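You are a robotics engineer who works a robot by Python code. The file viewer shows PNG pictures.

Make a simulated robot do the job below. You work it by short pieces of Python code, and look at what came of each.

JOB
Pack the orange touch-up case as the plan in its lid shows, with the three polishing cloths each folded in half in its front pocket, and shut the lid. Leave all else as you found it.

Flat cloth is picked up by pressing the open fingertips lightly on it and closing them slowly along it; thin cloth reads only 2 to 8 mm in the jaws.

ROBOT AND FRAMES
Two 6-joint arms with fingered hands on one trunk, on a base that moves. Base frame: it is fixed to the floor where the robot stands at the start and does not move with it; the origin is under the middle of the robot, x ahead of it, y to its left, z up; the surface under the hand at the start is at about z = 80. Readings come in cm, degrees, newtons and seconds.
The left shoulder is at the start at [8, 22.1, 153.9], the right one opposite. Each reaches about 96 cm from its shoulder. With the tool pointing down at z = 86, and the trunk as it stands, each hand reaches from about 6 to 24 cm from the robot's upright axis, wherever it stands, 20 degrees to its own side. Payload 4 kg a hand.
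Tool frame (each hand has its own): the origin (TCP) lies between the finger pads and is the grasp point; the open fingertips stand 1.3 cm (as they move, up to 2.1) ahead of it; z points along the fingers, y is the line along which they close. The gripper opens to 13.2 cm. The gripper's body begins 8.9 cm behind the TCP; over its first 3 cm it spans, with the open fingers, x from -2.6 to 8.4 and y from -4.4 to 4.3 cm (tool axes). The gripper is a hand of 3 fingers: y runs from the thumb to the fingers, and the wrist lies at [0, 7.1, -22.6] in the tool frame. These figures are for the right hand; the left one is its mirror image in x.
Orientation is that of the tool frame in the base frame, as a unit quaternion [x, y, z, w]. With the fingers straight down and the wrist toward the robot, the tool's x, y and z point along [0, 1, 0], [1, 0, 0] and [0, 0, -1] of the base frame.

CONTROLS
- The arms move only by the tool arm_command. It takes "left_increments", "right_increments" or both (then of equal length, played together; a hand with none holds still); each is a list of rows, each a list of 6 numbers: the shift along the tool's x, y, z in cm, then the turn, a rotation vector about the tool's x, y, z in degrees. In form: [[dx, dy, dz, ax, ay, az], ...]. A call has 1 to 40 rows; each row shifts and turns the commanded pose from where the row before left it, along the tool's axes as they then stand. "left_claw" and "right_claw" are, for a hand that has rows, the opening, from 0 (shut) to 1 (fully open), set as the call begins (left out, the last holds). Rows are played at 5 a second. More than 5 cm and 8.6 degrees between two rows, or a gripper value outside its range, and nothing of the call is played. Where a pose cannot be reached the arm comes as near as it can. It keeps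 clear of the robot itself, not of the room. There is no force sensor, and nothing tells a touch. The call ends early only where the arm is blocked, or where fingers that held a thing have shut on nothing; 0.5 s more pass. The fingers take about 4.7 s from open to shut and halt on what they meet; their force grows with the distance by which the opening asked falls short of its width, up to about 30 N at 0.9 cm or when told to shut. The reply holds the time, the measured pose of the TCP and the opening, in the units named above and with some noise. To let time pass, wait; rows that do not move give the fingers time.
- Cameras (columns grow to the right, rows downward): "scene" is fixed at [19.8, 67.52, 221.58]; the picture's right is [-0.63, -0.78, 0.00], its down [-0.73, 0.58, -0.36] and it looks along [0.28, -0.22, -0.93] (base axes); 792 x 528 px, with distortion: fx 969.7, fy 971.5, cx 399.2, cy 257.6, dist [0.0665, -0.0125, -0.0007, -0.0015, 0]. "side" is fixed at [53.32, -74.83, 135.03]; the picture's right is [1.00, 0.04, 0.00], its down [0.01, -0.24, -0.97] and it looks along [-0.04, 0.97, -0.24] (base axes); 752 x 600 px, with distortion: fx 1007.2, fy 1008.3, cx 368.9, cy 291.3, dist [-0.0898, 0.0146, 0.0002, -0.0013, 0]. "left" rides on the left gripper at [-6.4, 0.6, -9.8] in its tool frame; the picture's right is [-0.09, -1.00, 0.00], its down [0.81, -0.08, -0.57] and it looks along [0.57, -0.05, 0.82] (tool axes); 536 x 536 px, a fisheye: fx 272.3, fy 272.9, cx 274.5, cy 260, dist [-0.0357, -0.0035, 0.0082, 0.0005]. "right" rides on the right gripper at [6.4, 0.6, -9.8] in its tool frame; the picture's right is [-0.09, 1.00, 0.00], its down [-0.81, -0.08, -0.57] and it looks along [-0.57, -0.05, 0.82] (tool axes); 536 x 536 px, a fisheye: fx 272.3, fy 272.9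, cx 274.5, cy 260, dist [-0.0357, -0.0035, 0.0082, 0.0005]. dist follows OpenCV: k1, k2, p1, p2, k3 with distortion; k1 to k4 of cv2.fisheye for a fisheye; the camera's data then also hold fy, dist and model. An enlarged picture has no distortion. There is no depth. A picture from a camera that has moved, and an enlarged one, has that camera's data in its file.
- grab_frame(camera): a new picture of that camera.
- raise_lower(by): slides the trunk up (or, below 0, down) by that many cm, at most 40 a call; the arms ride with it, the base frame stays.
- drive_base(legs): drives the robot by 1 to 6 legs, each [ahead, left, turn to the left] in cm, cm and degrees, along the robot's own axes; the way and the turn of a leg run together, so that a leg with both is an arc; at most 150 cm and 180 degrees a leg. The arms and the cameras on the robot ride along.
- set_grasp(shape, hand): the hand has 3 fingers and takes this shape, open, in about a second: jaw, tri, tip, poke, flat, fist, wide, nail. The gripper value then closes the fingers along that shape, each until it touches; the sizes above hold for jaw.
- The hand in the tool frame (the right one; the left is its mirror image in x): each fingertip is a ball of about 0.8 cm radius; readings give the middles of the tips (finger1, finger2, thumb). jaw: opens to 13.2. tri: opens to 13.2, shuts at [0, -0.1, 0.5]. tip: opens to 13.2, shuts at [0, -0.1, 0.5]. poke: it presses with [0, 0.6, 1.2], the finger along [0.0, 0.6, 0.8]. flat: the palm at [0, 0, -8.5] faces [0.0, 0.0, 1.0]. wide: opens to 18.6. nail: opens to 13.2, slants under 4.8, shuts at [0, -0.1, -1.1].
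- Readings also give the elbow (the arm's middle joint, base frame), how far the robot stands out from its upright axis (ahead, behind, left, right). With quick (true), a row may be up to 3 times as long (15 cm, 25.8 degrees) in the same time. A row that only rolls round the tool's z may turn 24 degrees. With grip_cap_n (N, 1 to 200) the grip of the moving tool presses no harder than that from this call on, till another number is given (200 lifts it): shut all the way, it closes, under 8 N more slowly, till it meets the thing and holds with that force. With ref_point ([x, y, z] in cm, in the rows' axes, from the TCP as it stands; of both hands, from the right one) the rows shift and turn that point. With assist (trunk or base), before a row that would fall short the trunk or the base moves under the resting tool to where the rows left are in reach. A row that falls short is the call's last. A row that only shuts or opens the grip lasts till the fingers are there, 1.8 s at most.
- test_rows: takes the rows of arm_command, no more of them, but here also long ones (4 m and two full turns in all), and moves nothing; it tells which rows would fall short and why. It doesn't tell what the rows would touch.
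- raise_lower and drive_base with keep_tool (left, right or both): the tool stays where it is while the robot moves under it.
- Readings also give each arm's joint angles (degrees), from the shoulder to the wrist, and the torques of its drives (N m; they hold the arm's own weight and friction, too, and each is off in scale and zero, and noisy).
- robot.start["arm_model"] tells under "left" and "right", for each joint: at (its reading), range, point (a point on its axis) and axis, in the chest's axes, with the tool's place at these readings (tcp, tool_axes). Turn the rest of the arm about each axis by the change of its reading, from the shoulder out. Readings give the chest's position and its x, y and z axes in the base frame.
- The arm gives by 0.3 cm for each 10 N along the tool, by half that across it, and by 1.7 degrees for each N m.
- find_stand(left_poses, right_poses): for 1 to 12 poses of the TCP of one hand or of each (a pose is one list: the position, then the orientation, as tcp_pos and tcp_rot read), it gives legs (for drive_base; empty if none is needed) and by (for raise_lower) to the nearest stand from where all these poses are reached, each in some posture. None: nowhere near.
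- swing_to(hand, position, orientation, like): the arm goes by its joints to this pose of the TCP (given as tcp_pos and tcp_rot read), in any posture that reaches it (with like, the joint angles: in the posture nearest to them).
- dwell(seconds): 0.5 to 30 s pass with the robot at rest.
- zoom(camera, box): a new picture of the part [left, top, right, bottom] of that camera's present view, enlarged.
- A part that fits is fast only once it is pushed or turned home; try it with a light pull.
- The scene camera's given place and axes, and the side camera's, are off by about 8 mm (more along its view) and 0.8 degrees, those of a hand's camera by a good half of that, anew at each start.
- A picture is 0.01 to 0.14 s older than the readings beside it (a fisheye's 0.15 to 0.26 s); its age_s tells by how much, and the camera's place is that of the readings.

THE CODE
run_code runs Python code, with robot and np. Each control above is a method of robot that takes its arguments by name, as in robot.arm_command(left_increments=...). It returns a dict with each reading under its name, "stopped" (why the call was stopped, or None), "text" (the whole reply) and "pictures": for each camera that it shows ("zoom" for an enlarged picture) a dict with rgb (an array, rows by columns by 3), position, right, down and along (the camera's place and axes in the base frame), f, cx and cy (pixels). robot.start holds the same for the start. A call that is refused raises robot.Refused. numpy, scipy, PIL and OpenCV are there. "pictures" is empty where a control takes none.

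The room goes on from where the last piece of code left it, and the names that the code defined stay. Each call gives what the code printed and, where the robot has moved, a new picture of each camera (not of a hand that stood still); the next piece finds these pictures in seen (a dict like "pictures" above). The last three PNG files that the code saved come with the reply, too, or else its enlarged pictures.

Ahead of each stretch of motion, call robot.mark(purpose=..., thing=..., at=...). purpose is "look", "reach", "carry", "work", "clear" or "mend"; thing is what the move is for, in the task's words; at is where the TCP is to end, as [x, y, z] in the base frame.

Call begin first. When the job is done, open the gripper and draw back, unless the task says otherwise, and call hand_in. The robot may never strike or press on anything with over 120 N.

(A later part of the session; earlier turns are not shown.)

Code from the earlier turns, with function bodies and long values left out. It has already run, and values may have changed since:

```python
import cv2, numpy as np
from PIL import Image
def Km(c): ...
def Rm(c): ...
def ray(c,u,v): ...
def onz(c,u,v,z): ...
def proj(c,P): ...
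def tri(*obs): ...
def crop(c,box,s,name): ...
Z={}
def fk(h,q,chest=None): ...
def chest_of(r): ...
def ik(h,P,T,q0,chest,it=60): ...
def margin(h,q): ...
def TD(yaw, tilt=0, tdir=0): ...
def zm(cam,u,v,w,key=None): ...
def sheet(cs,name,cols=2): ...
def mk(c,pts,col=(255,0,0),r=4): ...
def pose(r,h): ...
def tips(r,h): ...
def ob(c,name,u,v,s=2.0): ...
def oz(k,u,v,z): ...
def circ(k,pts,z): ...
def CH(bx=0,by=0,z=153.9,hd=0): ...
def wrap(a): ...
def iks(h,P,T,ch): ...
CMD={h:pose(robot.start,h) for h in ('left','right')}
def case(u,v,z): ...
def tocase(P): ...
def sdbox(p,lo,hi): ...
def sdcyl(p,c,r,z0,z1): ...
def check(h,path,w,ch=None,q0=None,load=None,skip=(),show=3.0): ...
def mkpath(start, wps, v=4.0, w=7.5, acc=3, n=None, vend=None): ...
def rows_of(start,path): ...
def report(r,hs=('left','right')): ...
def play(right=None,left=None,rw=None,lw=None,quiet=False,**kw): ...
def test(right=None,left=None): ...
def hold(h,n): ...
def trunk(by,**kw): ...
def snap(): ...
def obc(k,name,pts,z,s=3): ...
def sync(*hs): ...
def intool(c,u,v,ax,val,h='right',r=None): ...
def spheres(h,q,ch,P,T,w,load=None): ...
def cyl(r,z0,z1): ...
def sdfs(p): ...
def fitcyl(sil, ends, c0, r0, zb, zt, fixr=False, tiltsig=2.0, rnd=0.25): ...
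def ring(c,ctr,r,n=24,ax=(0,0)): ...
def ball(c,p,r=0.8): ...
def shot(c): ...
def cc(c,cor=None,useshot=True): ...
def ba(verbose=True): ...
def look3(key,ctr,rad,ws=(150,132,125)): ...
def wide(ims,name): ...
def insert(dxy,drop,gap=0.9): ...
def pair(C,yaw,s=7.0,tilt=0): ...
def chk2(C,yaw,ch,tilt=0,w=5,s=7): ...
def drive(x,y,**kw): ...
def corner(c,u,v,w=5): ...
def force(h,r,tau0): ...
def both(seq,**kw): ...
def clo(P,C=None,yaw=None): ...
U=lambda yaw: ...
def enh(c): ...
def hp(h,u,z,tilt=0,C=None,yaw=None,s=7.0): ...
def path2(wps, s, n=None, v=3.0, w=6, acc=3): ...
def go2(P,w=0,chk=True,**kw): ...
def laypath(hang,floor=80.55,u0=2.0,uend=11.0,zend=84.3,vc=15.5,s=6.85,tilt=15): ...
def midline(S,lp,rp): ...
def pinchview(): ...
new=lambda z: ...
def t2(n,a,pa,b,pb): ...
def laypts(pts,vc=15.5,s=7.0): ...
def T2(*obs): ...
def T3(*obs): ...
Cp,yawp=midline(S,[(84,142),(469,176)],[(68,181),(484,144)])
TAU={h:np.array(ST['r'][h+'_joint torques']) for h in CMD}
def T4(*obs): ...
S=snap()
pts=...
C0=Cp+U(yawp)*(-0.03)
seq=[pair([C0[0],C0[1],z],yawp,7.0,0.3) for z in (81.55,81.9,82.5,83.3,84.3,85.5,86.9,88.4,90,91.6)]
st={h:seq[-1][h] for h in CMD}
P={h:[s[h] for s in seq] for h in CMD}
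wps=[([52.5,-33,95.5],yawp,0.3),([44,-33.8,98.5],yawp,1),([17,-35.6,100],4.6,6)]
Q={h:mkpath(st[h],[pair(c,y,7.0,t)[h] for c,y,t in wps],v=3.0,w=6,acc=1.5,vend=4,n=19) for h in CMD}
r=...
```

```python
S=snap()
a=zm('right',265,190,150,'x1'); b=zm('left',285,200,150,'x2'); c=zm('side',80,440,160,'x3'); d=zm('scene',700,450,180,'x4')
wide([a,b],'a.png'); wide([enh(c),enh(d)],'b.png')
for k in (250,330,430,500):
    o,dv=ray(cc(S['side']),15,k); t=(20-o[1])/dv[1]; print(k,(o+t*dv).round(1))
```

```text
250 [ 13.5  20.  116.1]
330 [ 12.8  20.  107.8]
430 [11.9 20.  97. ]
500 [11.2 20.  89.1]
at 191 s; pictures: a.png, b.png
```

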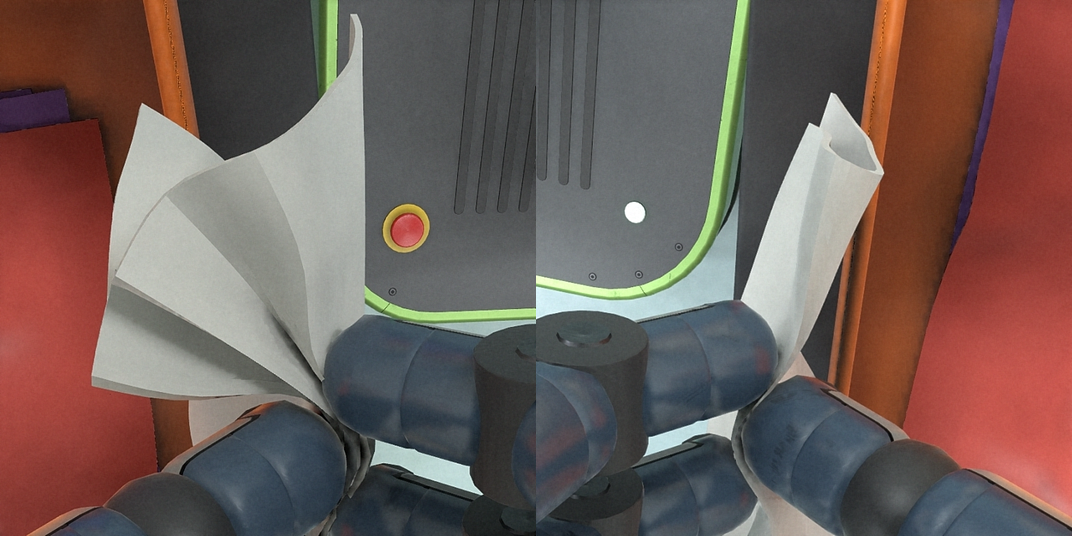

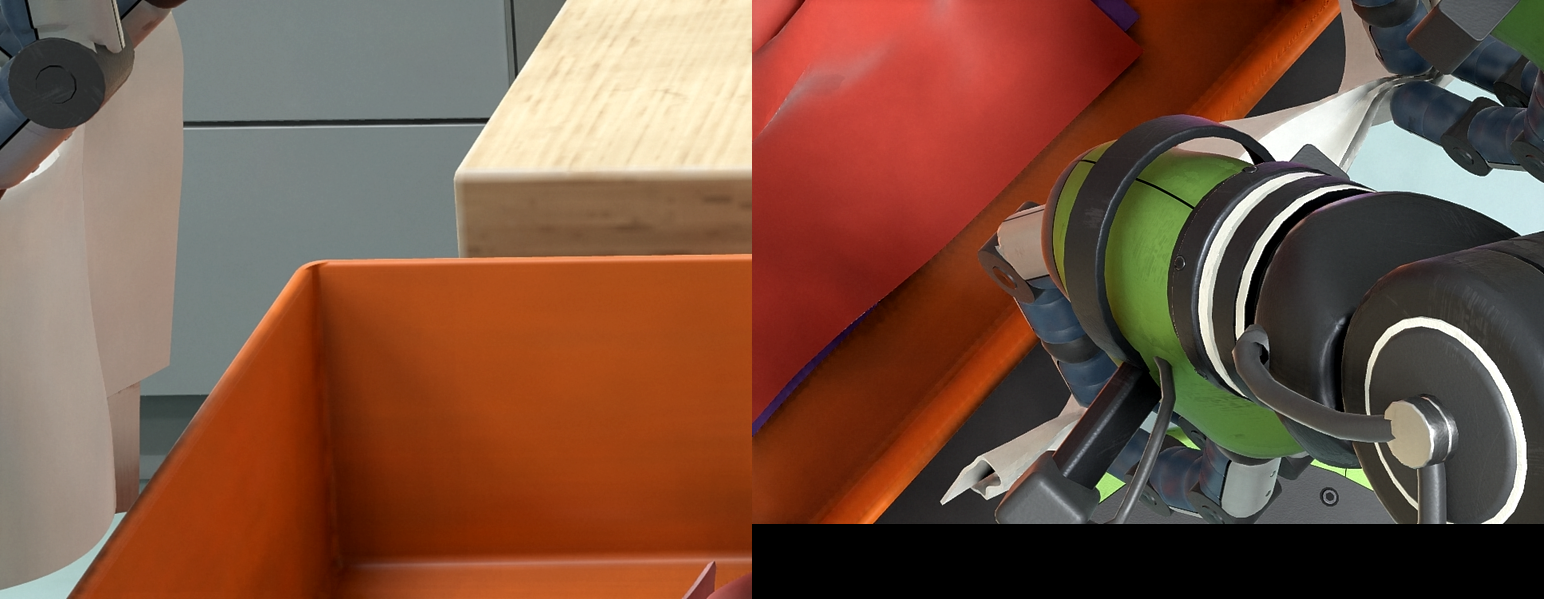

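```python
for z in (89.5,91,92.5):
    print(z,tocase(oz('x1',141,103,z)).round(1),tocase(oz('x1',355,15,z)).round(1),tocase(oz('x2',833-536,94,z)).round(1),tocase(oz('x2',810-536,124,z)).round(1))
T3(('x2',833-536,94),('x4',942-752,503))
T3(('x2',810-536,124),('x4',987-752,498))
e=zm('scene',760,375,90,'x5'); f=zm('left',270,385,100,'x6'); wide([enh(e),enh(f)],'a.png')
```

```text
89.5 [-0.1  3.4 89.5] [-4.8  2.3 89.5] [-1.8 23.6 89.5] [-2.3 23.  89.5]
91 [-0.2  3.2 91. ] [-4.6  2.2 91. ] [-1.8 23.9 91. ] [-2.2 23.3 91. ]
92.5 [-0.4  3.  92.5] [-4.4  2.1 92.5] [-1.8 24.2 92.5] [-2.2 23.6 92.5]
[-1.81 23.67 89.74] [0.02, 0.02]
[-2.08 24.07 95.11] [0.03, 0.03]
at 191 s; pictures: a.png
```

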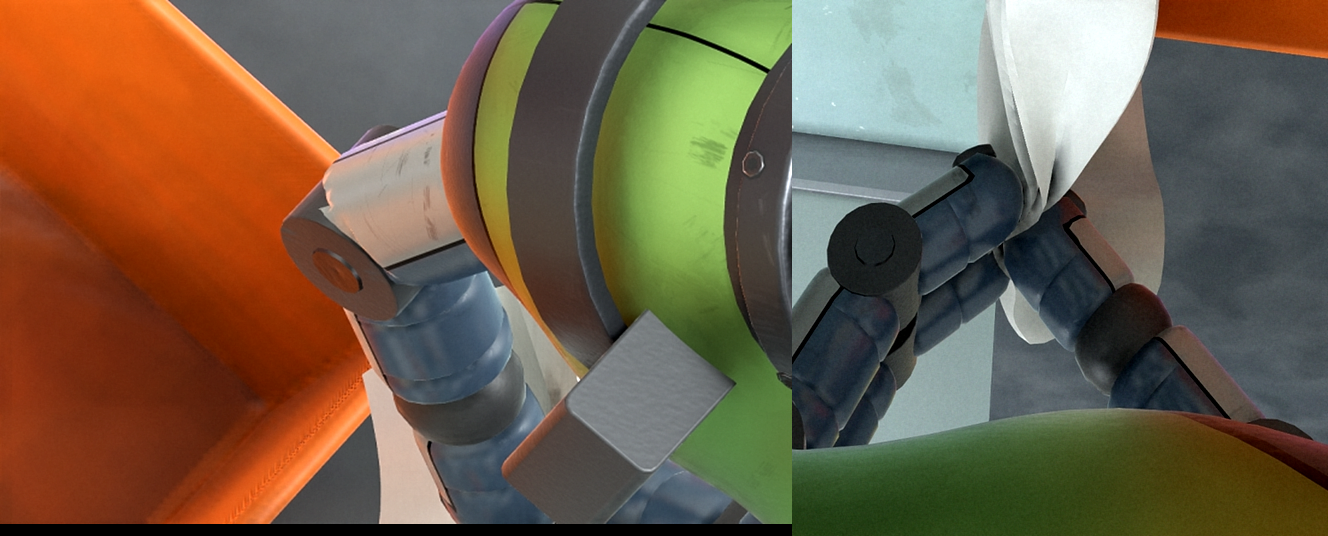

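```python
robot.mark(purpose='carry',thing='white polishing cloth',at=[float(x) for x in case(10.8,9,85.0)])
pts=[(-2.7,100,7,13.7),(-3.6,99.8,9,14.2),(-4.3,99,11,14.9),(-4.5,97.7,13,15.5),(-4.5,96.3,14.5,15.9),(-4.3,95.2,15,16),(-3.6,94.6,15,16),(-2.4,94.3,15,16),(-0.8,94,15,16),(0.8,93.5,15,16),(2.3,92.6,15,16),(3.6,91.4,15,16),(4.8,90.1,15,16),(5.8,88.8,15,16),(6.7,87.6,15,16),(7.5,86.7,15,16),(8.3,86.0,15,16),(9.1,85.55,15,16),(9.8,85.25,15,16),(10.4,85.1,15,16),(10.8,85.0,15,16)]
P={h:[pair(case(u,vc,z),5,7.0,t)[h] for u,z,t,vc in pts] for h in CMD}
for h in P: check(h,P[h],0.6,show=2)
print(test(P['right'],P['left']))
```

```text
left 21 rows; ik err 0.01 margin 6 at 1 max dq 3.4 end q [ -15.   -3.    0.  101.   -9.  -75. -159.] {'foam': (1.5, 'finger', 20)}
right 21 rows; ik err 0.01 margin 11 at 0 max dq 3.5 end q [ -30.    6.    0.   91.  -10.  -75. -156.] {'foam': (1.5, 'finger', 20)}
every row is in reach
left fingertips at the last pose, as now bent (base frame): [[21.2, 32.3, 84.8], [21.3, 29.9, 84.8], [22.5, 31.2, 84.8]]
right fingertips at the last pose, as now bent (base frame): [[22.5, 15.9, 85.0], [22.3, 18.3, 84.9], [23.8, 17.3, 84.8]]
None
at 191 s; pictures: scene, side
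```

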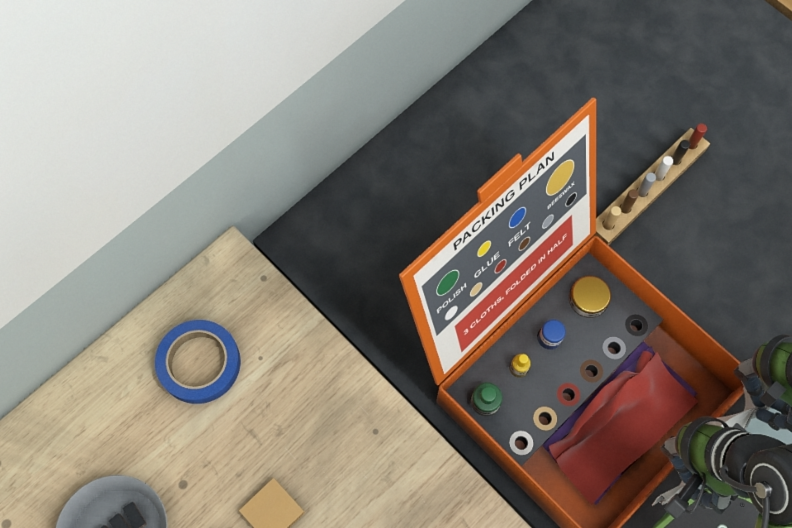

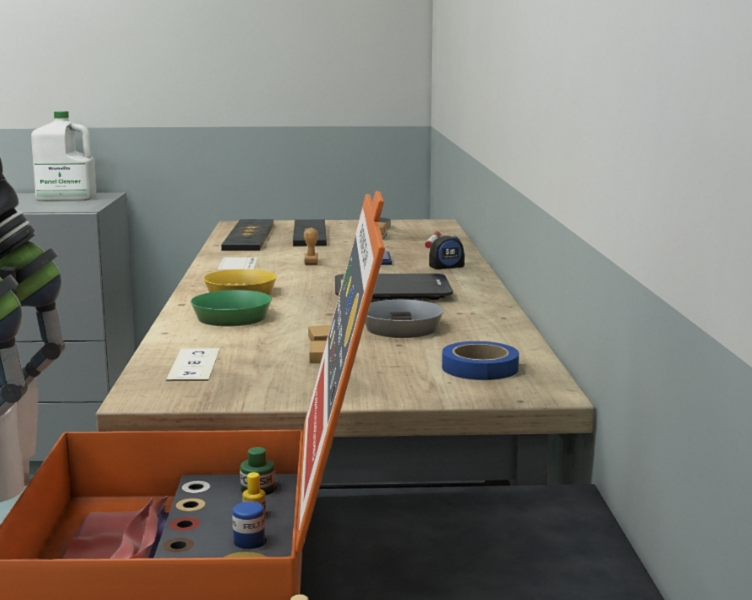

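```python
r=play(P['right'][:12],P['left'][:12])
c=zm('side',90,480,180,'x3'); Image.fromarray(c['rgb']).save('a.png')
```

```text
right tcp [16.13 16.66 91.41] err [-0.02  0.18  0.01] [-0.05 -0.12  0.16] w 0.68 q [-34.6, -2.9, 0.0, 112.8, -11.7, -87.5, -153.4]
left tcp [14.91 30.59 91.37] err [-0.02  0.16 -0.03] [0.08 0.22 0.06] w 0.54 q [-20.2, -11.7, 0.0, 121.3, -10.8, -87.1, -155.3]
t 194.3 stopped None chest [-21.91, 19.26, 144.67] base [-21.92, 19.04, -0.9]
at 195 s; pictures: scene, right, left, side, a.png
```

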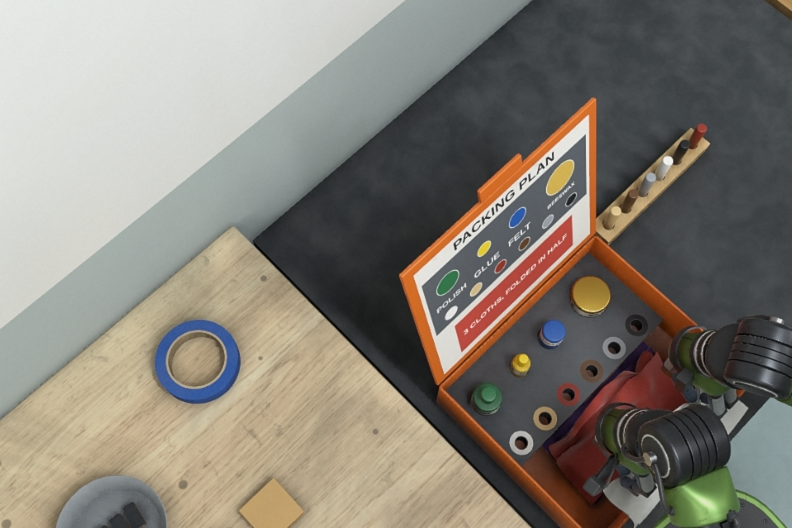

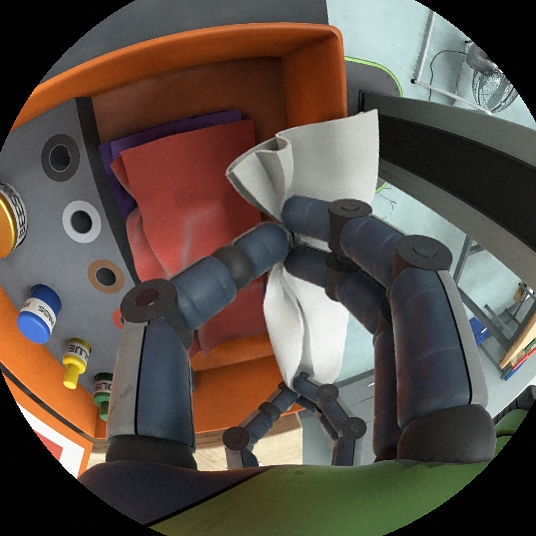

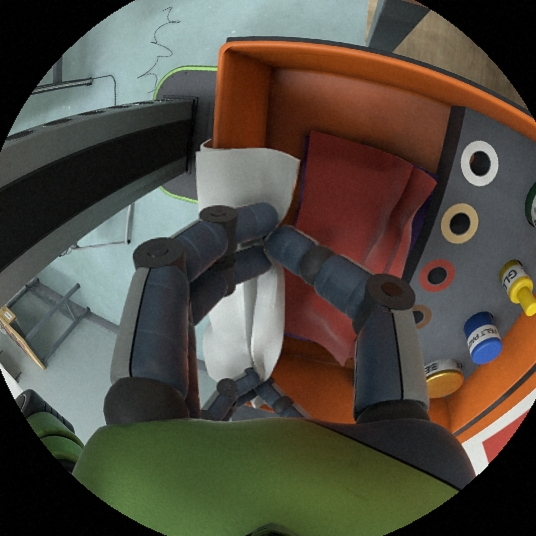

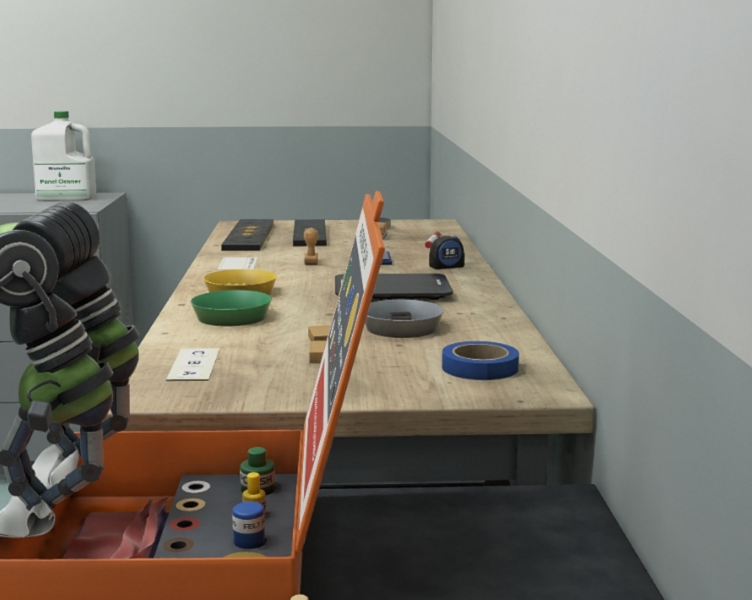

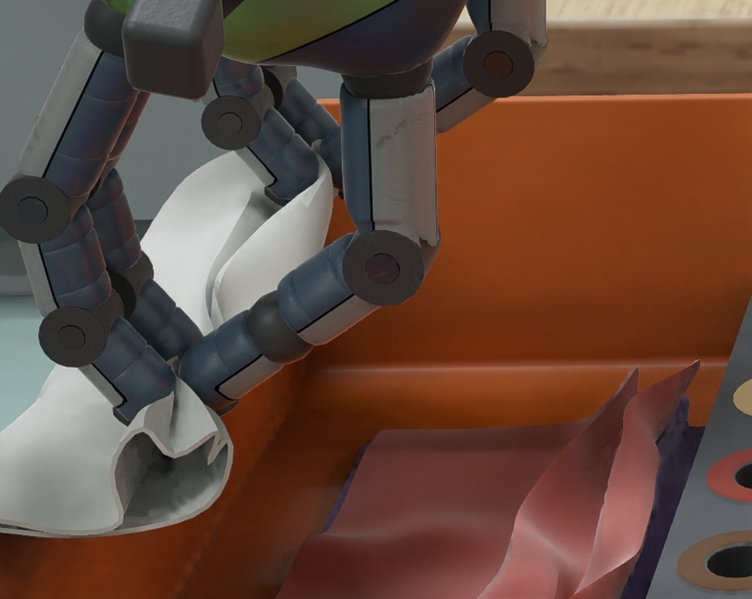

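```python
r=play(P['right'][12:],P['left'][12:])
c=zm('side',110,500,180,'x3'); a=zm('right',320,170,200,'x1'); b=zm('left',240,170,200,'x2'); wide([a,b,c],'a.png')
```

```text
right tcp [23.31 17.27 85.02] err [-0.01  0.16  0.02] [ 0.03 -0.2   0.15] w 0.68 q [-29.9, 5.5, 0.0, 92.5, -10.3, -74.9, -155.7]
left tcp [22.02 31.21 84.98] err [-0.08  0.16 -0.02] [0.03 0.14 0.23] w 0.54 q [-15.2, -3.2, 0.0, 102.3, -9.2, -75.8, -158.2]
t 197.7 stopped None chest [-21.86, 19.26, 144.67] base [-21.92, 19.04, -0.9]
at 198 s; pictures: scene, right, left, side, a.png
```

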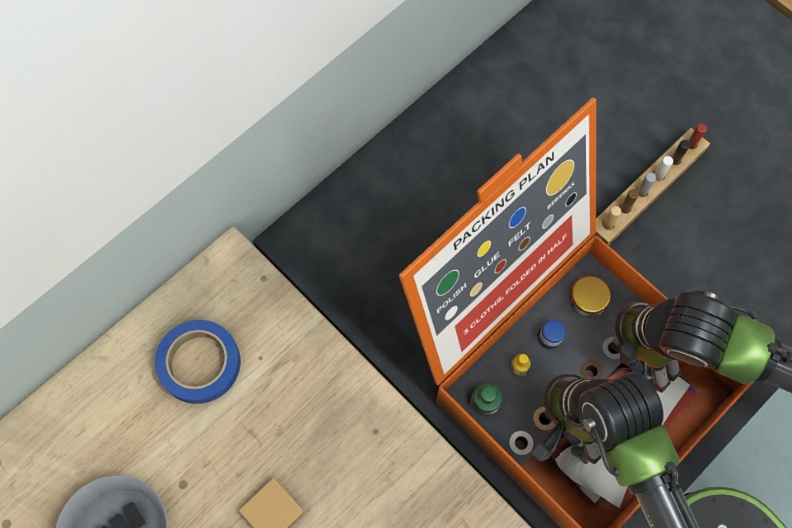

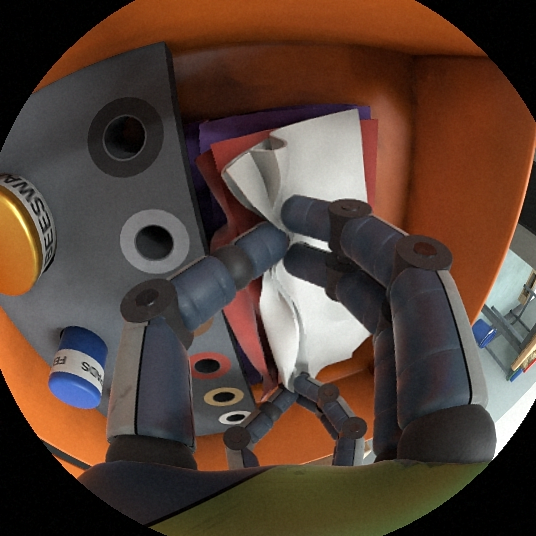

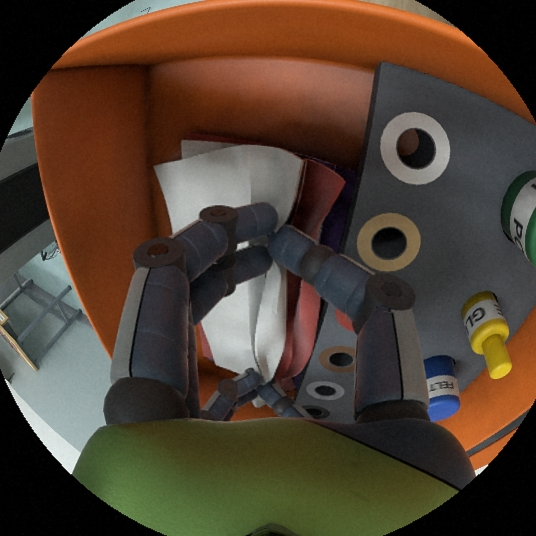

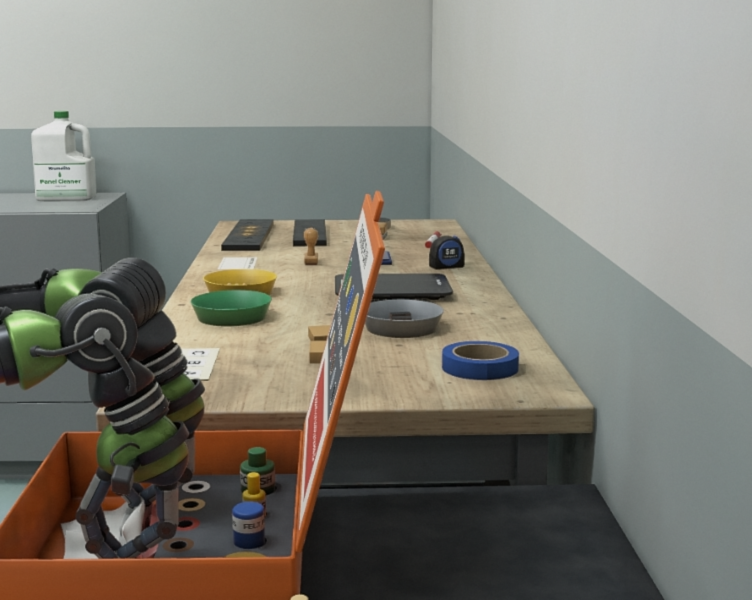

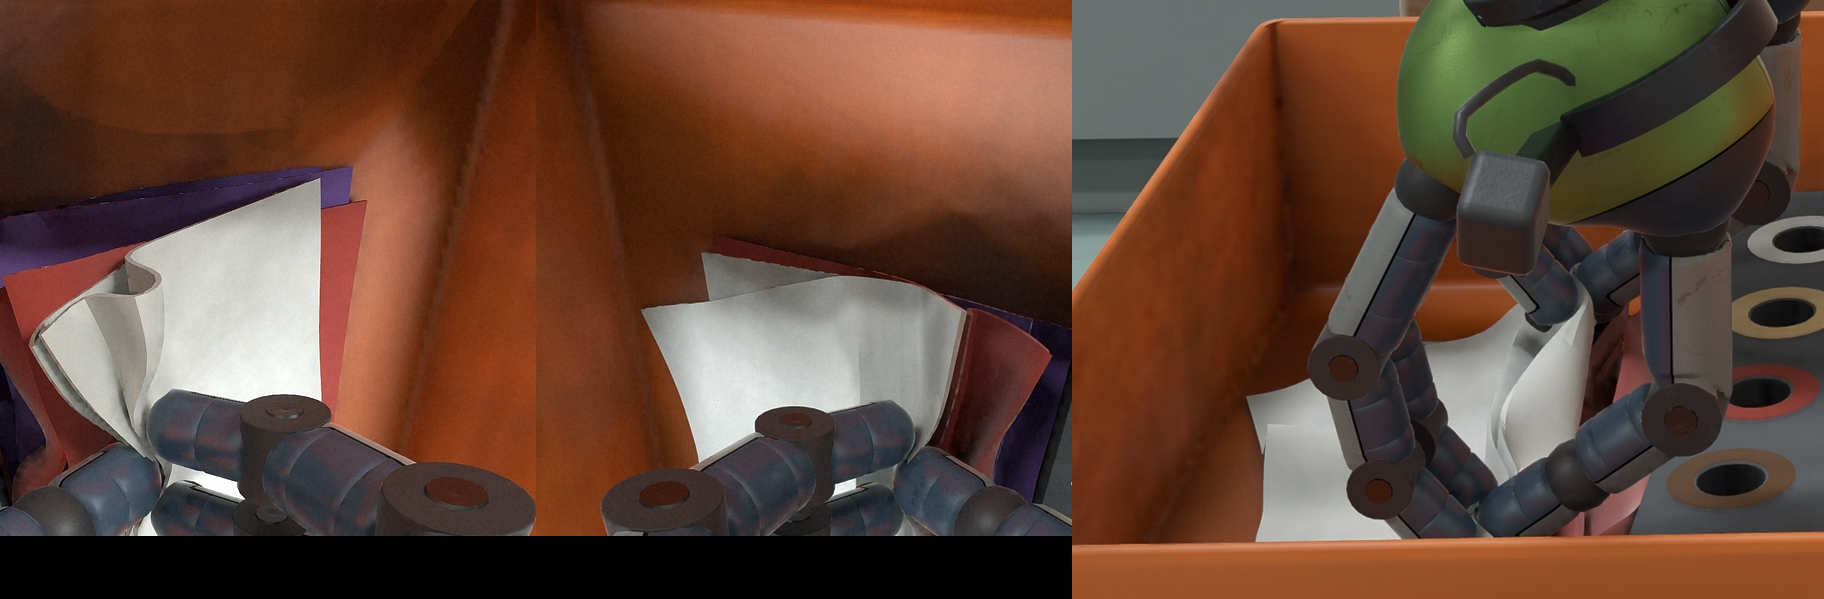

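```python
for k,u,v in [('x2',641-536,309),('x2',701-536,253),('x1',320,178)]:
    print(tocase(oz(k,u,v,81.4)).round(2))
T3(('x2',641-536,309),('x3',1247-1072,395))
S=snap()
u,v=proj(cc(S['scene']),[case(5,24,81)])[0]
d=zm('scene',u,v,150,'x4'); u,v=proj(cc(S['scene']),[case(5,7,81)])[0]
e=zm('scene',u,v,150,'x5'); wide([enh(d),enh(e)],'a.png')
f=zm('right',330,340,130); g=zm('left',230,340,130); wide([enh(f),enh(g)],'b.png')
```

```text
[ 1.18 25.13 81.4 ]
[ 3.46 26.95 81.4 ]
[ 4.91  4.03 81.4 ]
[ 0.25 24.79 80.41] [0.08, 0.08]
at 198 s; pictures: a.png, b.png
```

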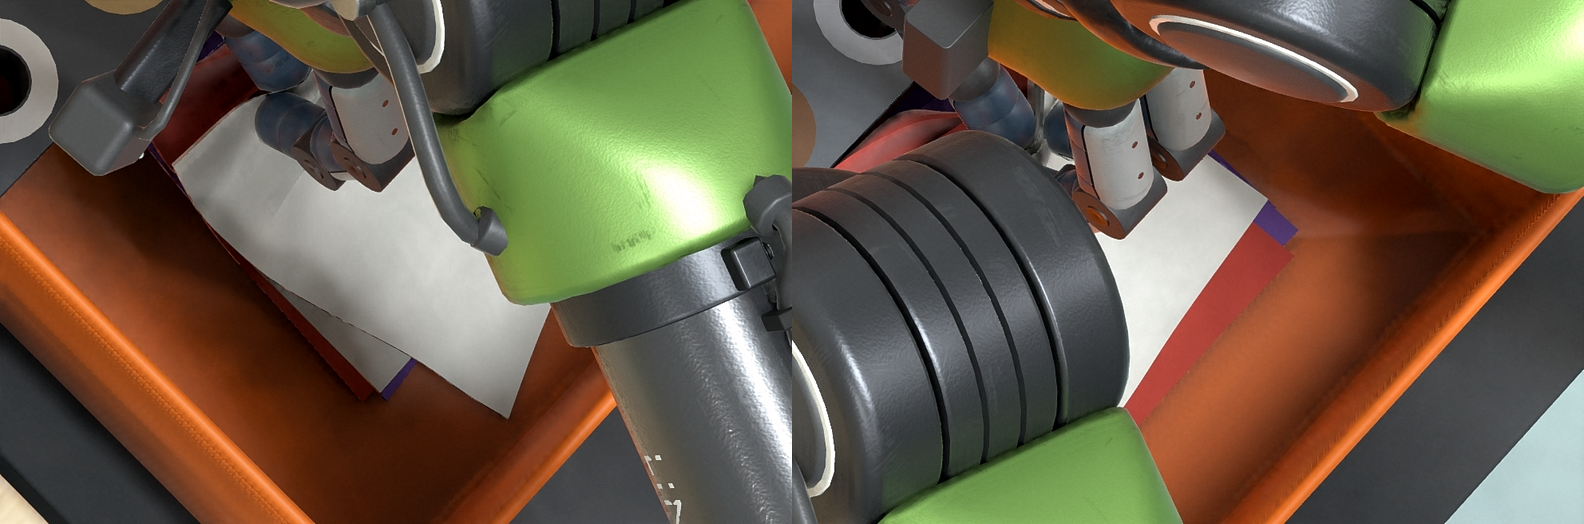

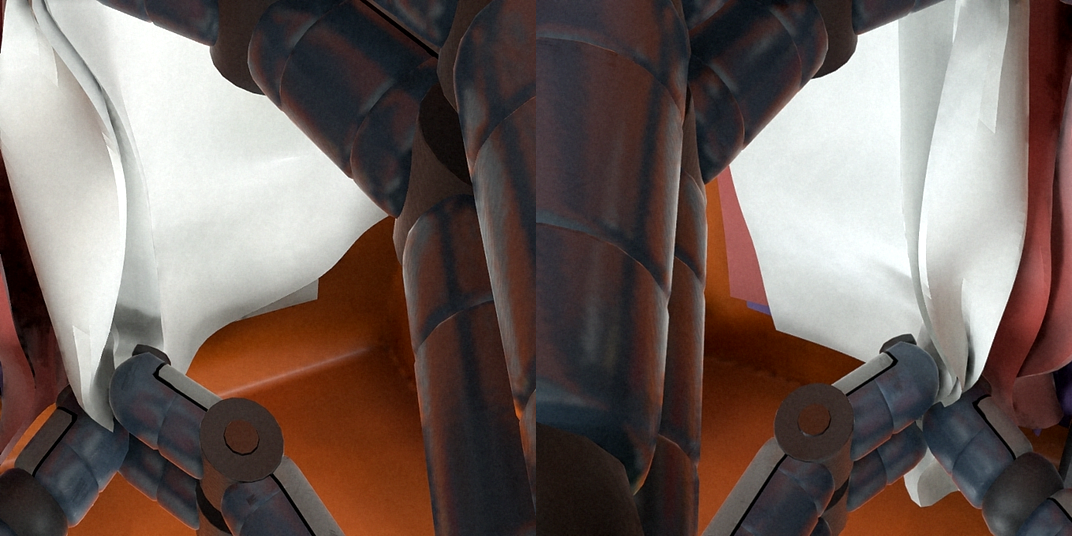

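```python
robot.mark(purpose='clear',thing='white polishing cloth',at=[float(x) for x in case(11,9,90.5)])
r=play(hold('right',1),hold('left',1),rw=2.2,lw=2.2)
r=go2(path2([(case(11.2,16,87.3),5,13),(case(11,16,91),5,8)],7.0,v=2.0,acc=2),2.2)
c=zm('side',110,500,180,'x3'); a=zm('right',320,200,230,'x1'); b=zm('left',240,200,230,'x2'); wide([a,b,c],'a.png')
```

```text
right tcp [23.3  17.25 85.03] err [-0.02  0.14  0.03] [-0.13 -0.2   0.17] w 2.07 q [-29.9, 5.5, 0.0, 92.5, -10.3, -74.8, -155.7]
left tcp [22.01 31.22 84.98] err [-0.09  0.17 -0.02] [0.03 0.14 0.23] w 2.04 q [-15.2, -3.2, 0.0, 102.3, -9.2, -75.8, -158.2]
t 198.7 stopped None chest [-21.9, 19.26, 144.67] base [-21.92, 19.04, -0.9]
left 5 rows; ik err 0.00 margin 13 at 1 max dq 4.3 end q [ -16.   -5.    0.  114.  -12.  -79. -158.] {'foam': (0.9, 'finger', 0)}
right 5 rows; ik err 0.01 margin 16 at 1 max dq 4.5 end q [ -31.    3.    0.  104.  -13.  -79. -156.] {'foam': (0.9, 'finger', 0)}
right tcp [23.46 17.31 91.01] err [-0.06  0.19  0.01] [0.03 0.12 0.12] w 2.14 q [-31.4, 3.0, 0.0, 105.1, -13.4, -78.9, -155.6]
left tcp [22.28 31.24 90.96] err [-0.02  0.17 -0.04] [0.03 0.28 0.19] w 2.04 q [-16.7, -5.6, 0.0, 114.4, -12.1, -79.3, -157.9]
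t 200.5 stopped None chest [-21.91, 19.26, 144.67] base [-21.92, 19.04, -0.9]
at 200 s; pictures: scene, right, left, side, a.png
```

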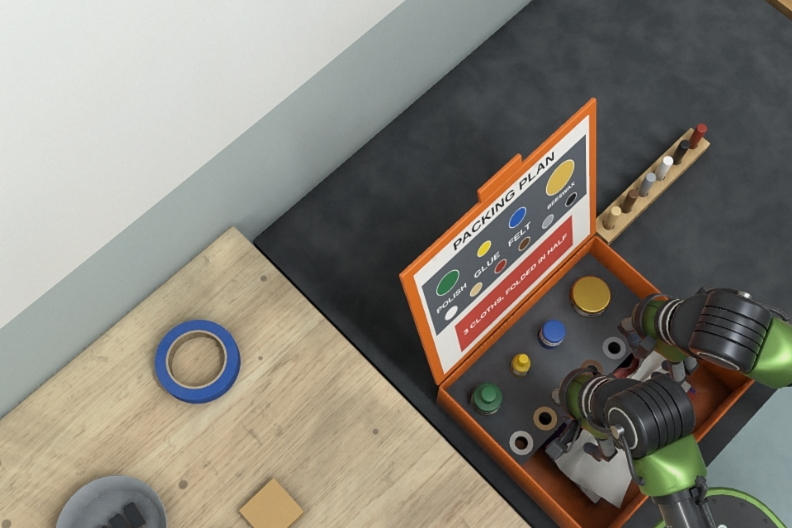

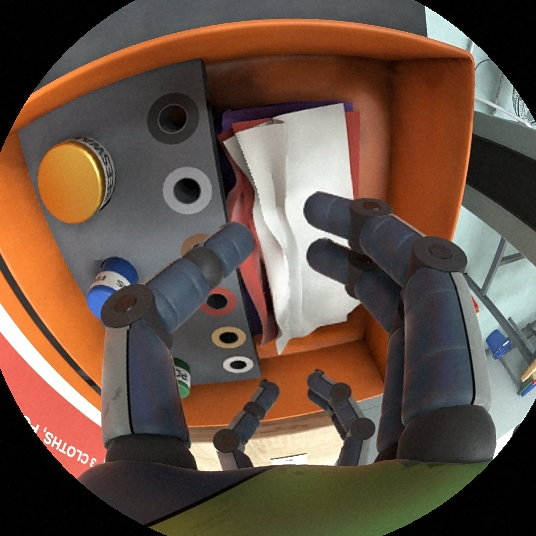

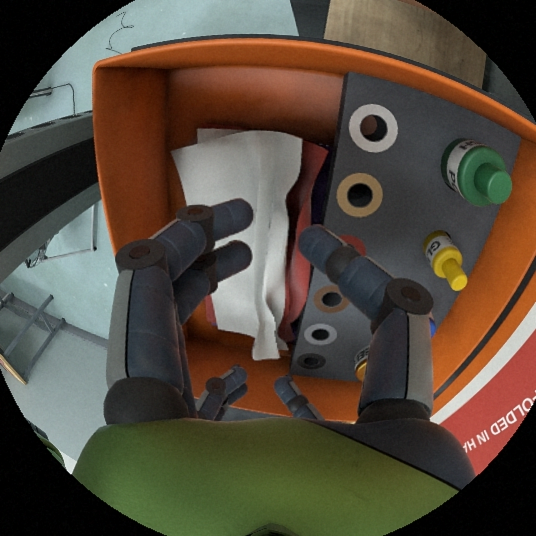

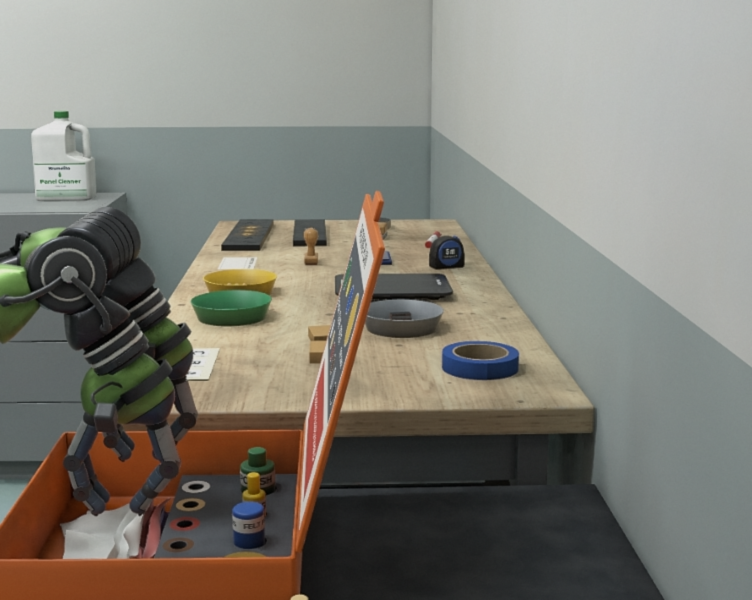

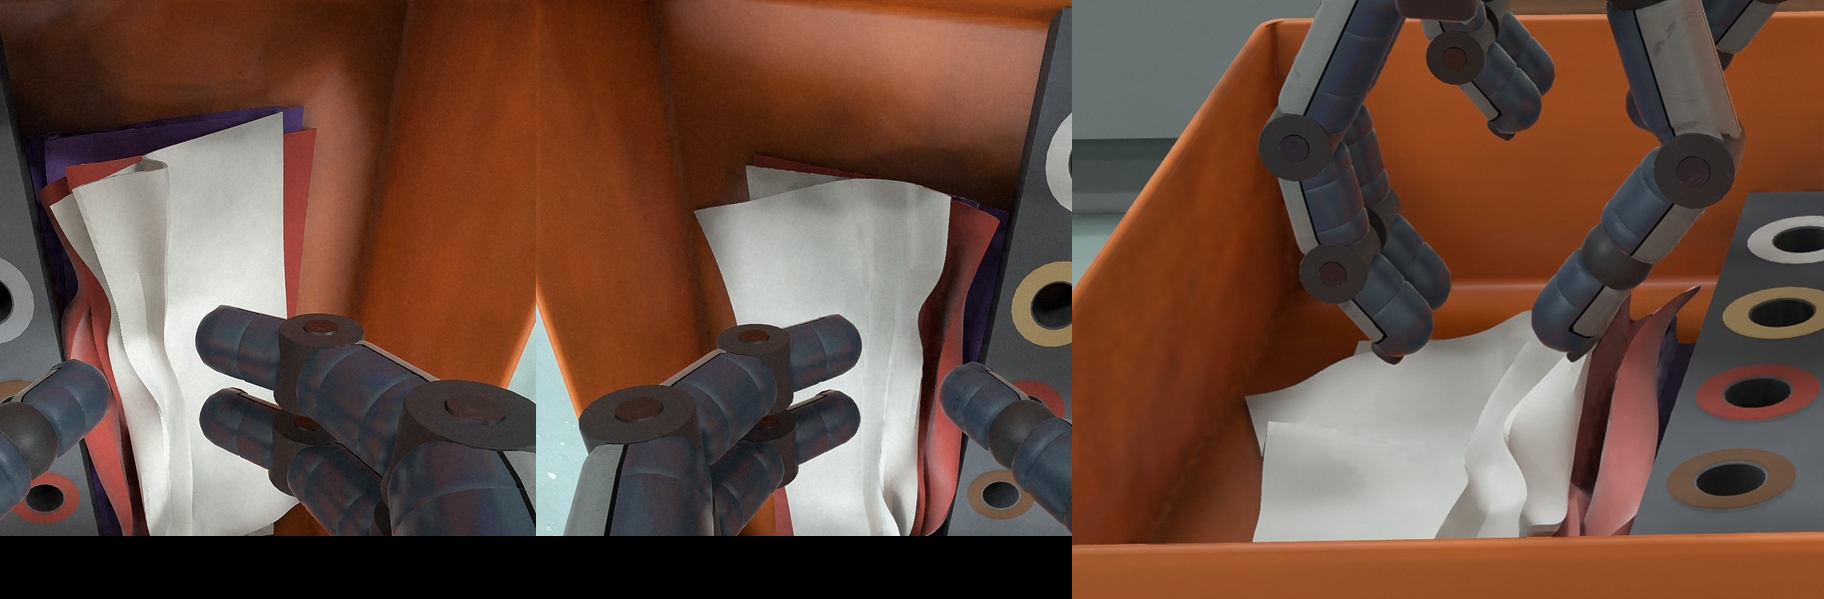

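```python
S=snap()
a=zm('right',290,135,150,'y1'); b=zm('left',255,335,110,'y2'); c=zm('left',245,160,170,'y3'); d=zm('right',310,325,110,'y4')
sheet([enh(a),enh(b),enh(c),enh(d)],'a.png')
u,v=proj(cc(S['scene']),[case(6,23,81)])[0]
e=zm('scene',u,v,150,'y5'); u,v=proj(cc(S['scene']),[case(8,7,81)])[0]
f=zm('scene',u,v,150,'y6'); wide([enh(e),enh(f)],'b.png')
```

```text
at 200 s; pictures: a.png, b.png
```

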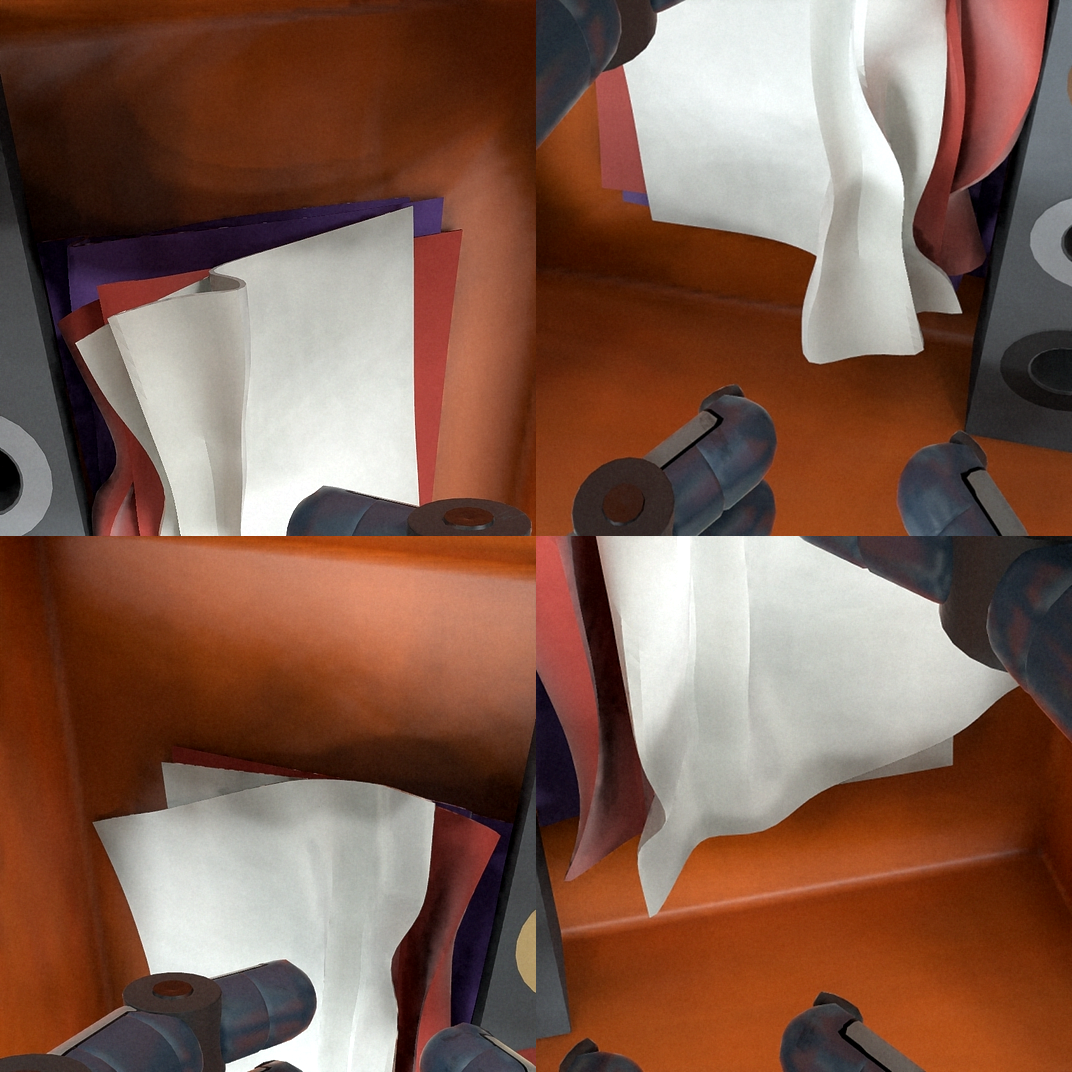

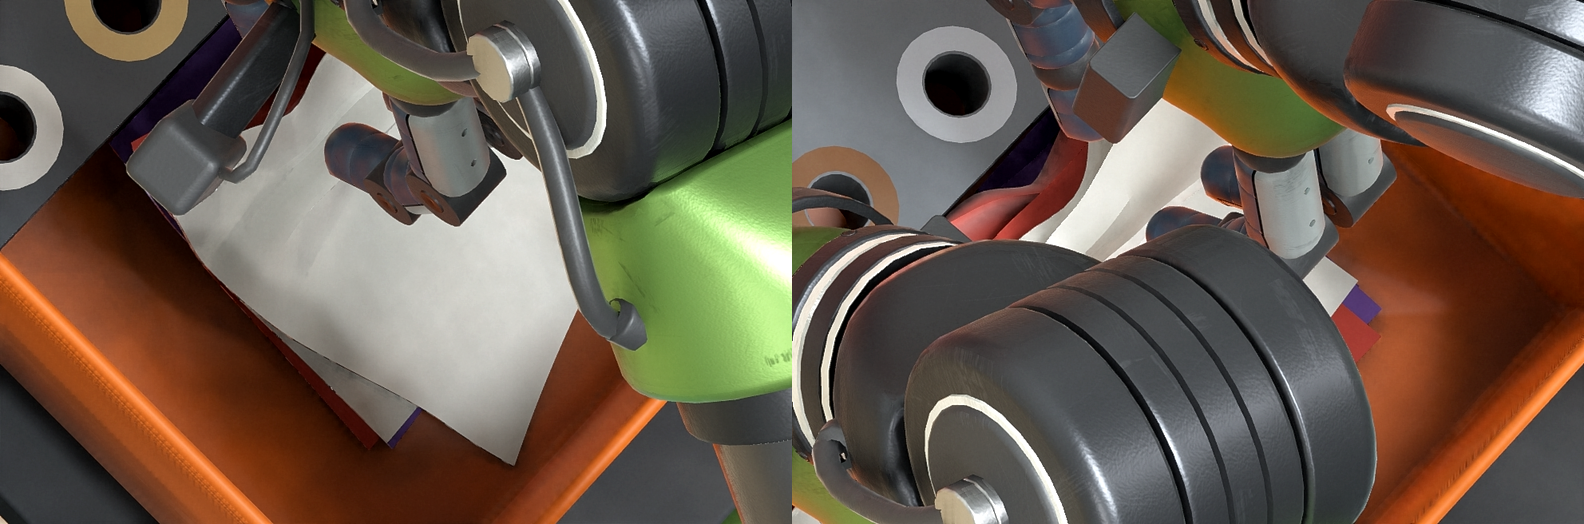

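```python
print('left top corner'); T3(('y3',93,822-536),('y5',513,465),('x3',1245-1072,395))
print('left low corner'); T3(('y3',162,762-536),('y4',953-536,765-536),('y5',383,437))
print('left fold tip'); T3(('y3',434,801-536),('y4',651-536,917-536))
print('right top corner'); T3(('y1',413,206),('y2',653-536,221),('y6',1358-792,283))
print('right hump1'); T3(('y1',243,285),('y2',808-536,361))
print('right hump2'); T3(('y1',108,318),('y2',923-536,351))
print('right hump3'); T3(('y1',75,342),('y2',962-536,314))
print('right base'); T3(('y1',212,270),('y2',815-536,255))
print('red corners'); T3(('y1',461,229),('y2',602-536,188)); T3(('y1',99,286),('y2',950-536,275))
print('flute'); print(tocase(oz('y5',575,312,81)))
```

```text
left top corner
[ 0.16 24.77 80.49] [0.04, 0.05, 0.02]
left low corner
[ 3.03 26.88 81.18] [0.06, 0.13, 0.17]
left fold tip
[11.26 27.16 83.79] [0.04, 0.04]
right top corner
[ 4.26  4.07 81.19] [0.11, 0.07, 0.06]
right hump1
[ 9.35  4.88 85.13] [0.13, 0.13]
right hump2
[12.12  5.26 84.53] [0.07, 0.07]
right hump3
[12.95  5.77 83.66] [0.05, 0.05]
right base
[ 9.21  4.83 81.93] [0.2, 0.2]
red corners
[ 2.74  4.67 80.87] [0.06, 0.06]
[12.4   4.89 81.88] [0.22, 0.22]
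flute
[ 1.73 20.61 81.  ]
at 200 s; pictures: none, as the robot has not moved
```

```python
a=zm('right',305,115,80,'y7'); b=zm('right',255,135,80,'y8'); c=zm('left',235,325,70,'y9')
def gam(c,g=2.2):
    x=enh(c)/255.; return (x**g*255).astype(np.uint8)
sheet([gam(a),gam(b),gam(c),gam(Z['x1'],3)],'a.png')
```

```text
at 200 s; pictures: a.png
```

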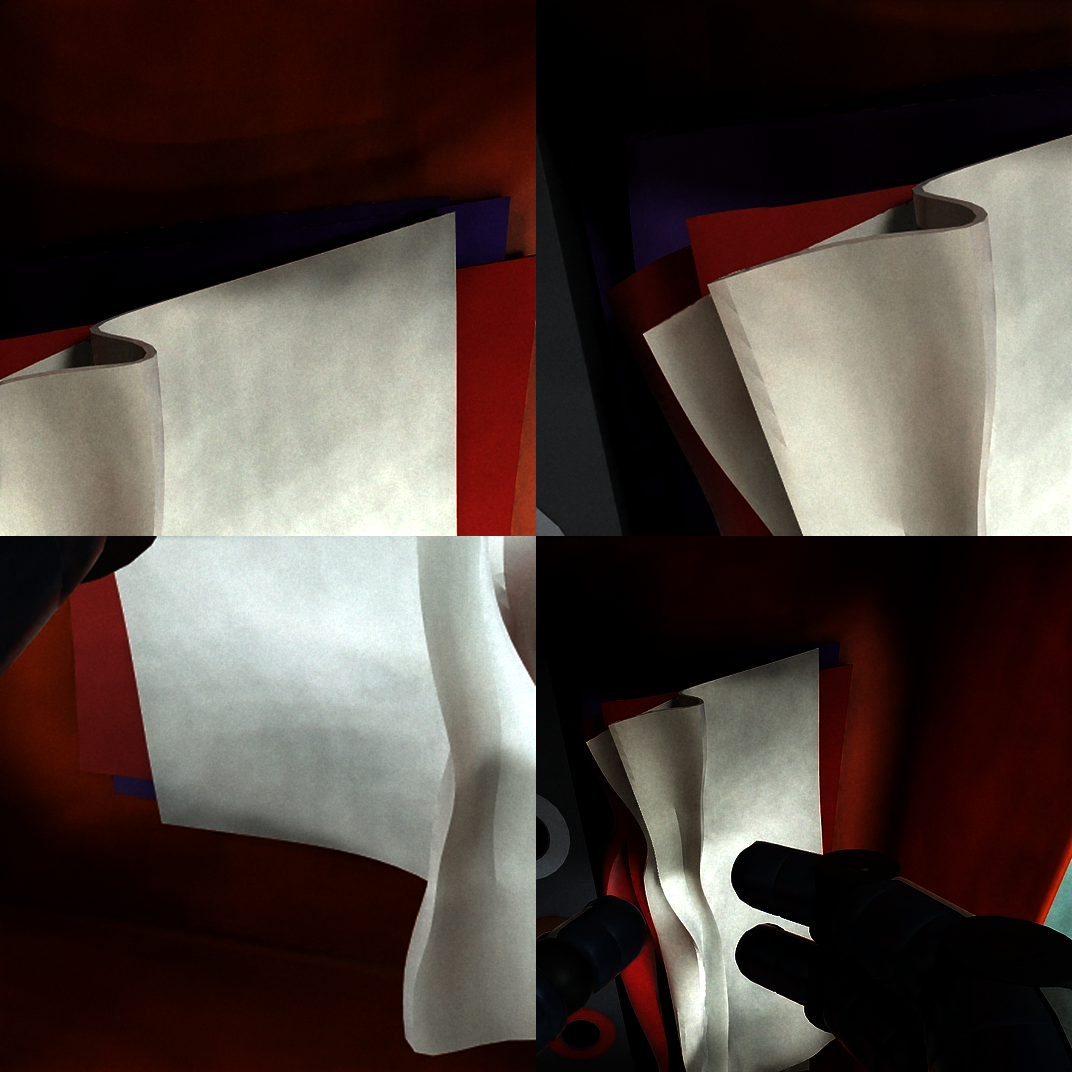

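```python
T0=TD(185,0.3,185)
p=mkpath(CMD['left'],[(case(7.0,23.3,86.5),TD(185,2,185)),(case(5.9,23.4,83.6),T0),(case(5.9,23.4,82.95),T0)],v=2.0,w=5,acc=2.5)
check('left',p,0.3,show=2.5)
check('left',[(case(5.9+3*f,23.4+1.2*f,82.5),T0) for f in np.linspace(0,1,5)],0.3,show=2.5)
robot.mark(purpose='reach',thing='white polishing cloth',at=[float(x) for x in case(5.9,23.4,82.55)])
r=play(None,p,lw=0,grip_cap_n=5)
TAU['left']=np.array(r['left_joint torques'])
print([tocase(t).round(2) for t in tips(r,'left')])
a=zm('left',250,200,230,'x2'); b=zm('right',310,335,110,'x1'); c=zm('side',110,500,180,'x3'); wide([enh(a),enh(b),c],'a.png')
```

```text
left 7 rows; ik err 0.00 margin 14 at 0 max dq 4.8 end q [ -23.  -18.    0.  110.  -21.  -58. -146.] {'walls': (0.8, 'finger', 6), 'table': (1.5, 'finger', 6)}
left 5 rows; ik err 0.00 margin 21 at 4 max dq 1.5 end q [ -18.  -15.    0.  107.  -18.  -56. -151.] {'walls': (0.8, 'finger', 0), 'foam': (1.7, 'finger', 4), 'table': (1.1, 'finger', 4)}
left tcp [17.15 31.19 82.95] err [-0.04  0.16  0.  ] [0.01 0.03 0.19] w 0.0 q [-23.0, -18.4, 0.0, 110.9, -21.5, -58.4, -145.1]
t 202.2 stopped None chest [-21.95, 19.27, 144.67] base [-21.92, 19.04, -0.9]
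[array([ 5.53, 24.87, 82.36]), array([ 5.5 , 22.37, 82.4 ]), array([ 6.42, 23.53, 82.49])]
at 203 s; pictures: scene, left, side, a.png
```

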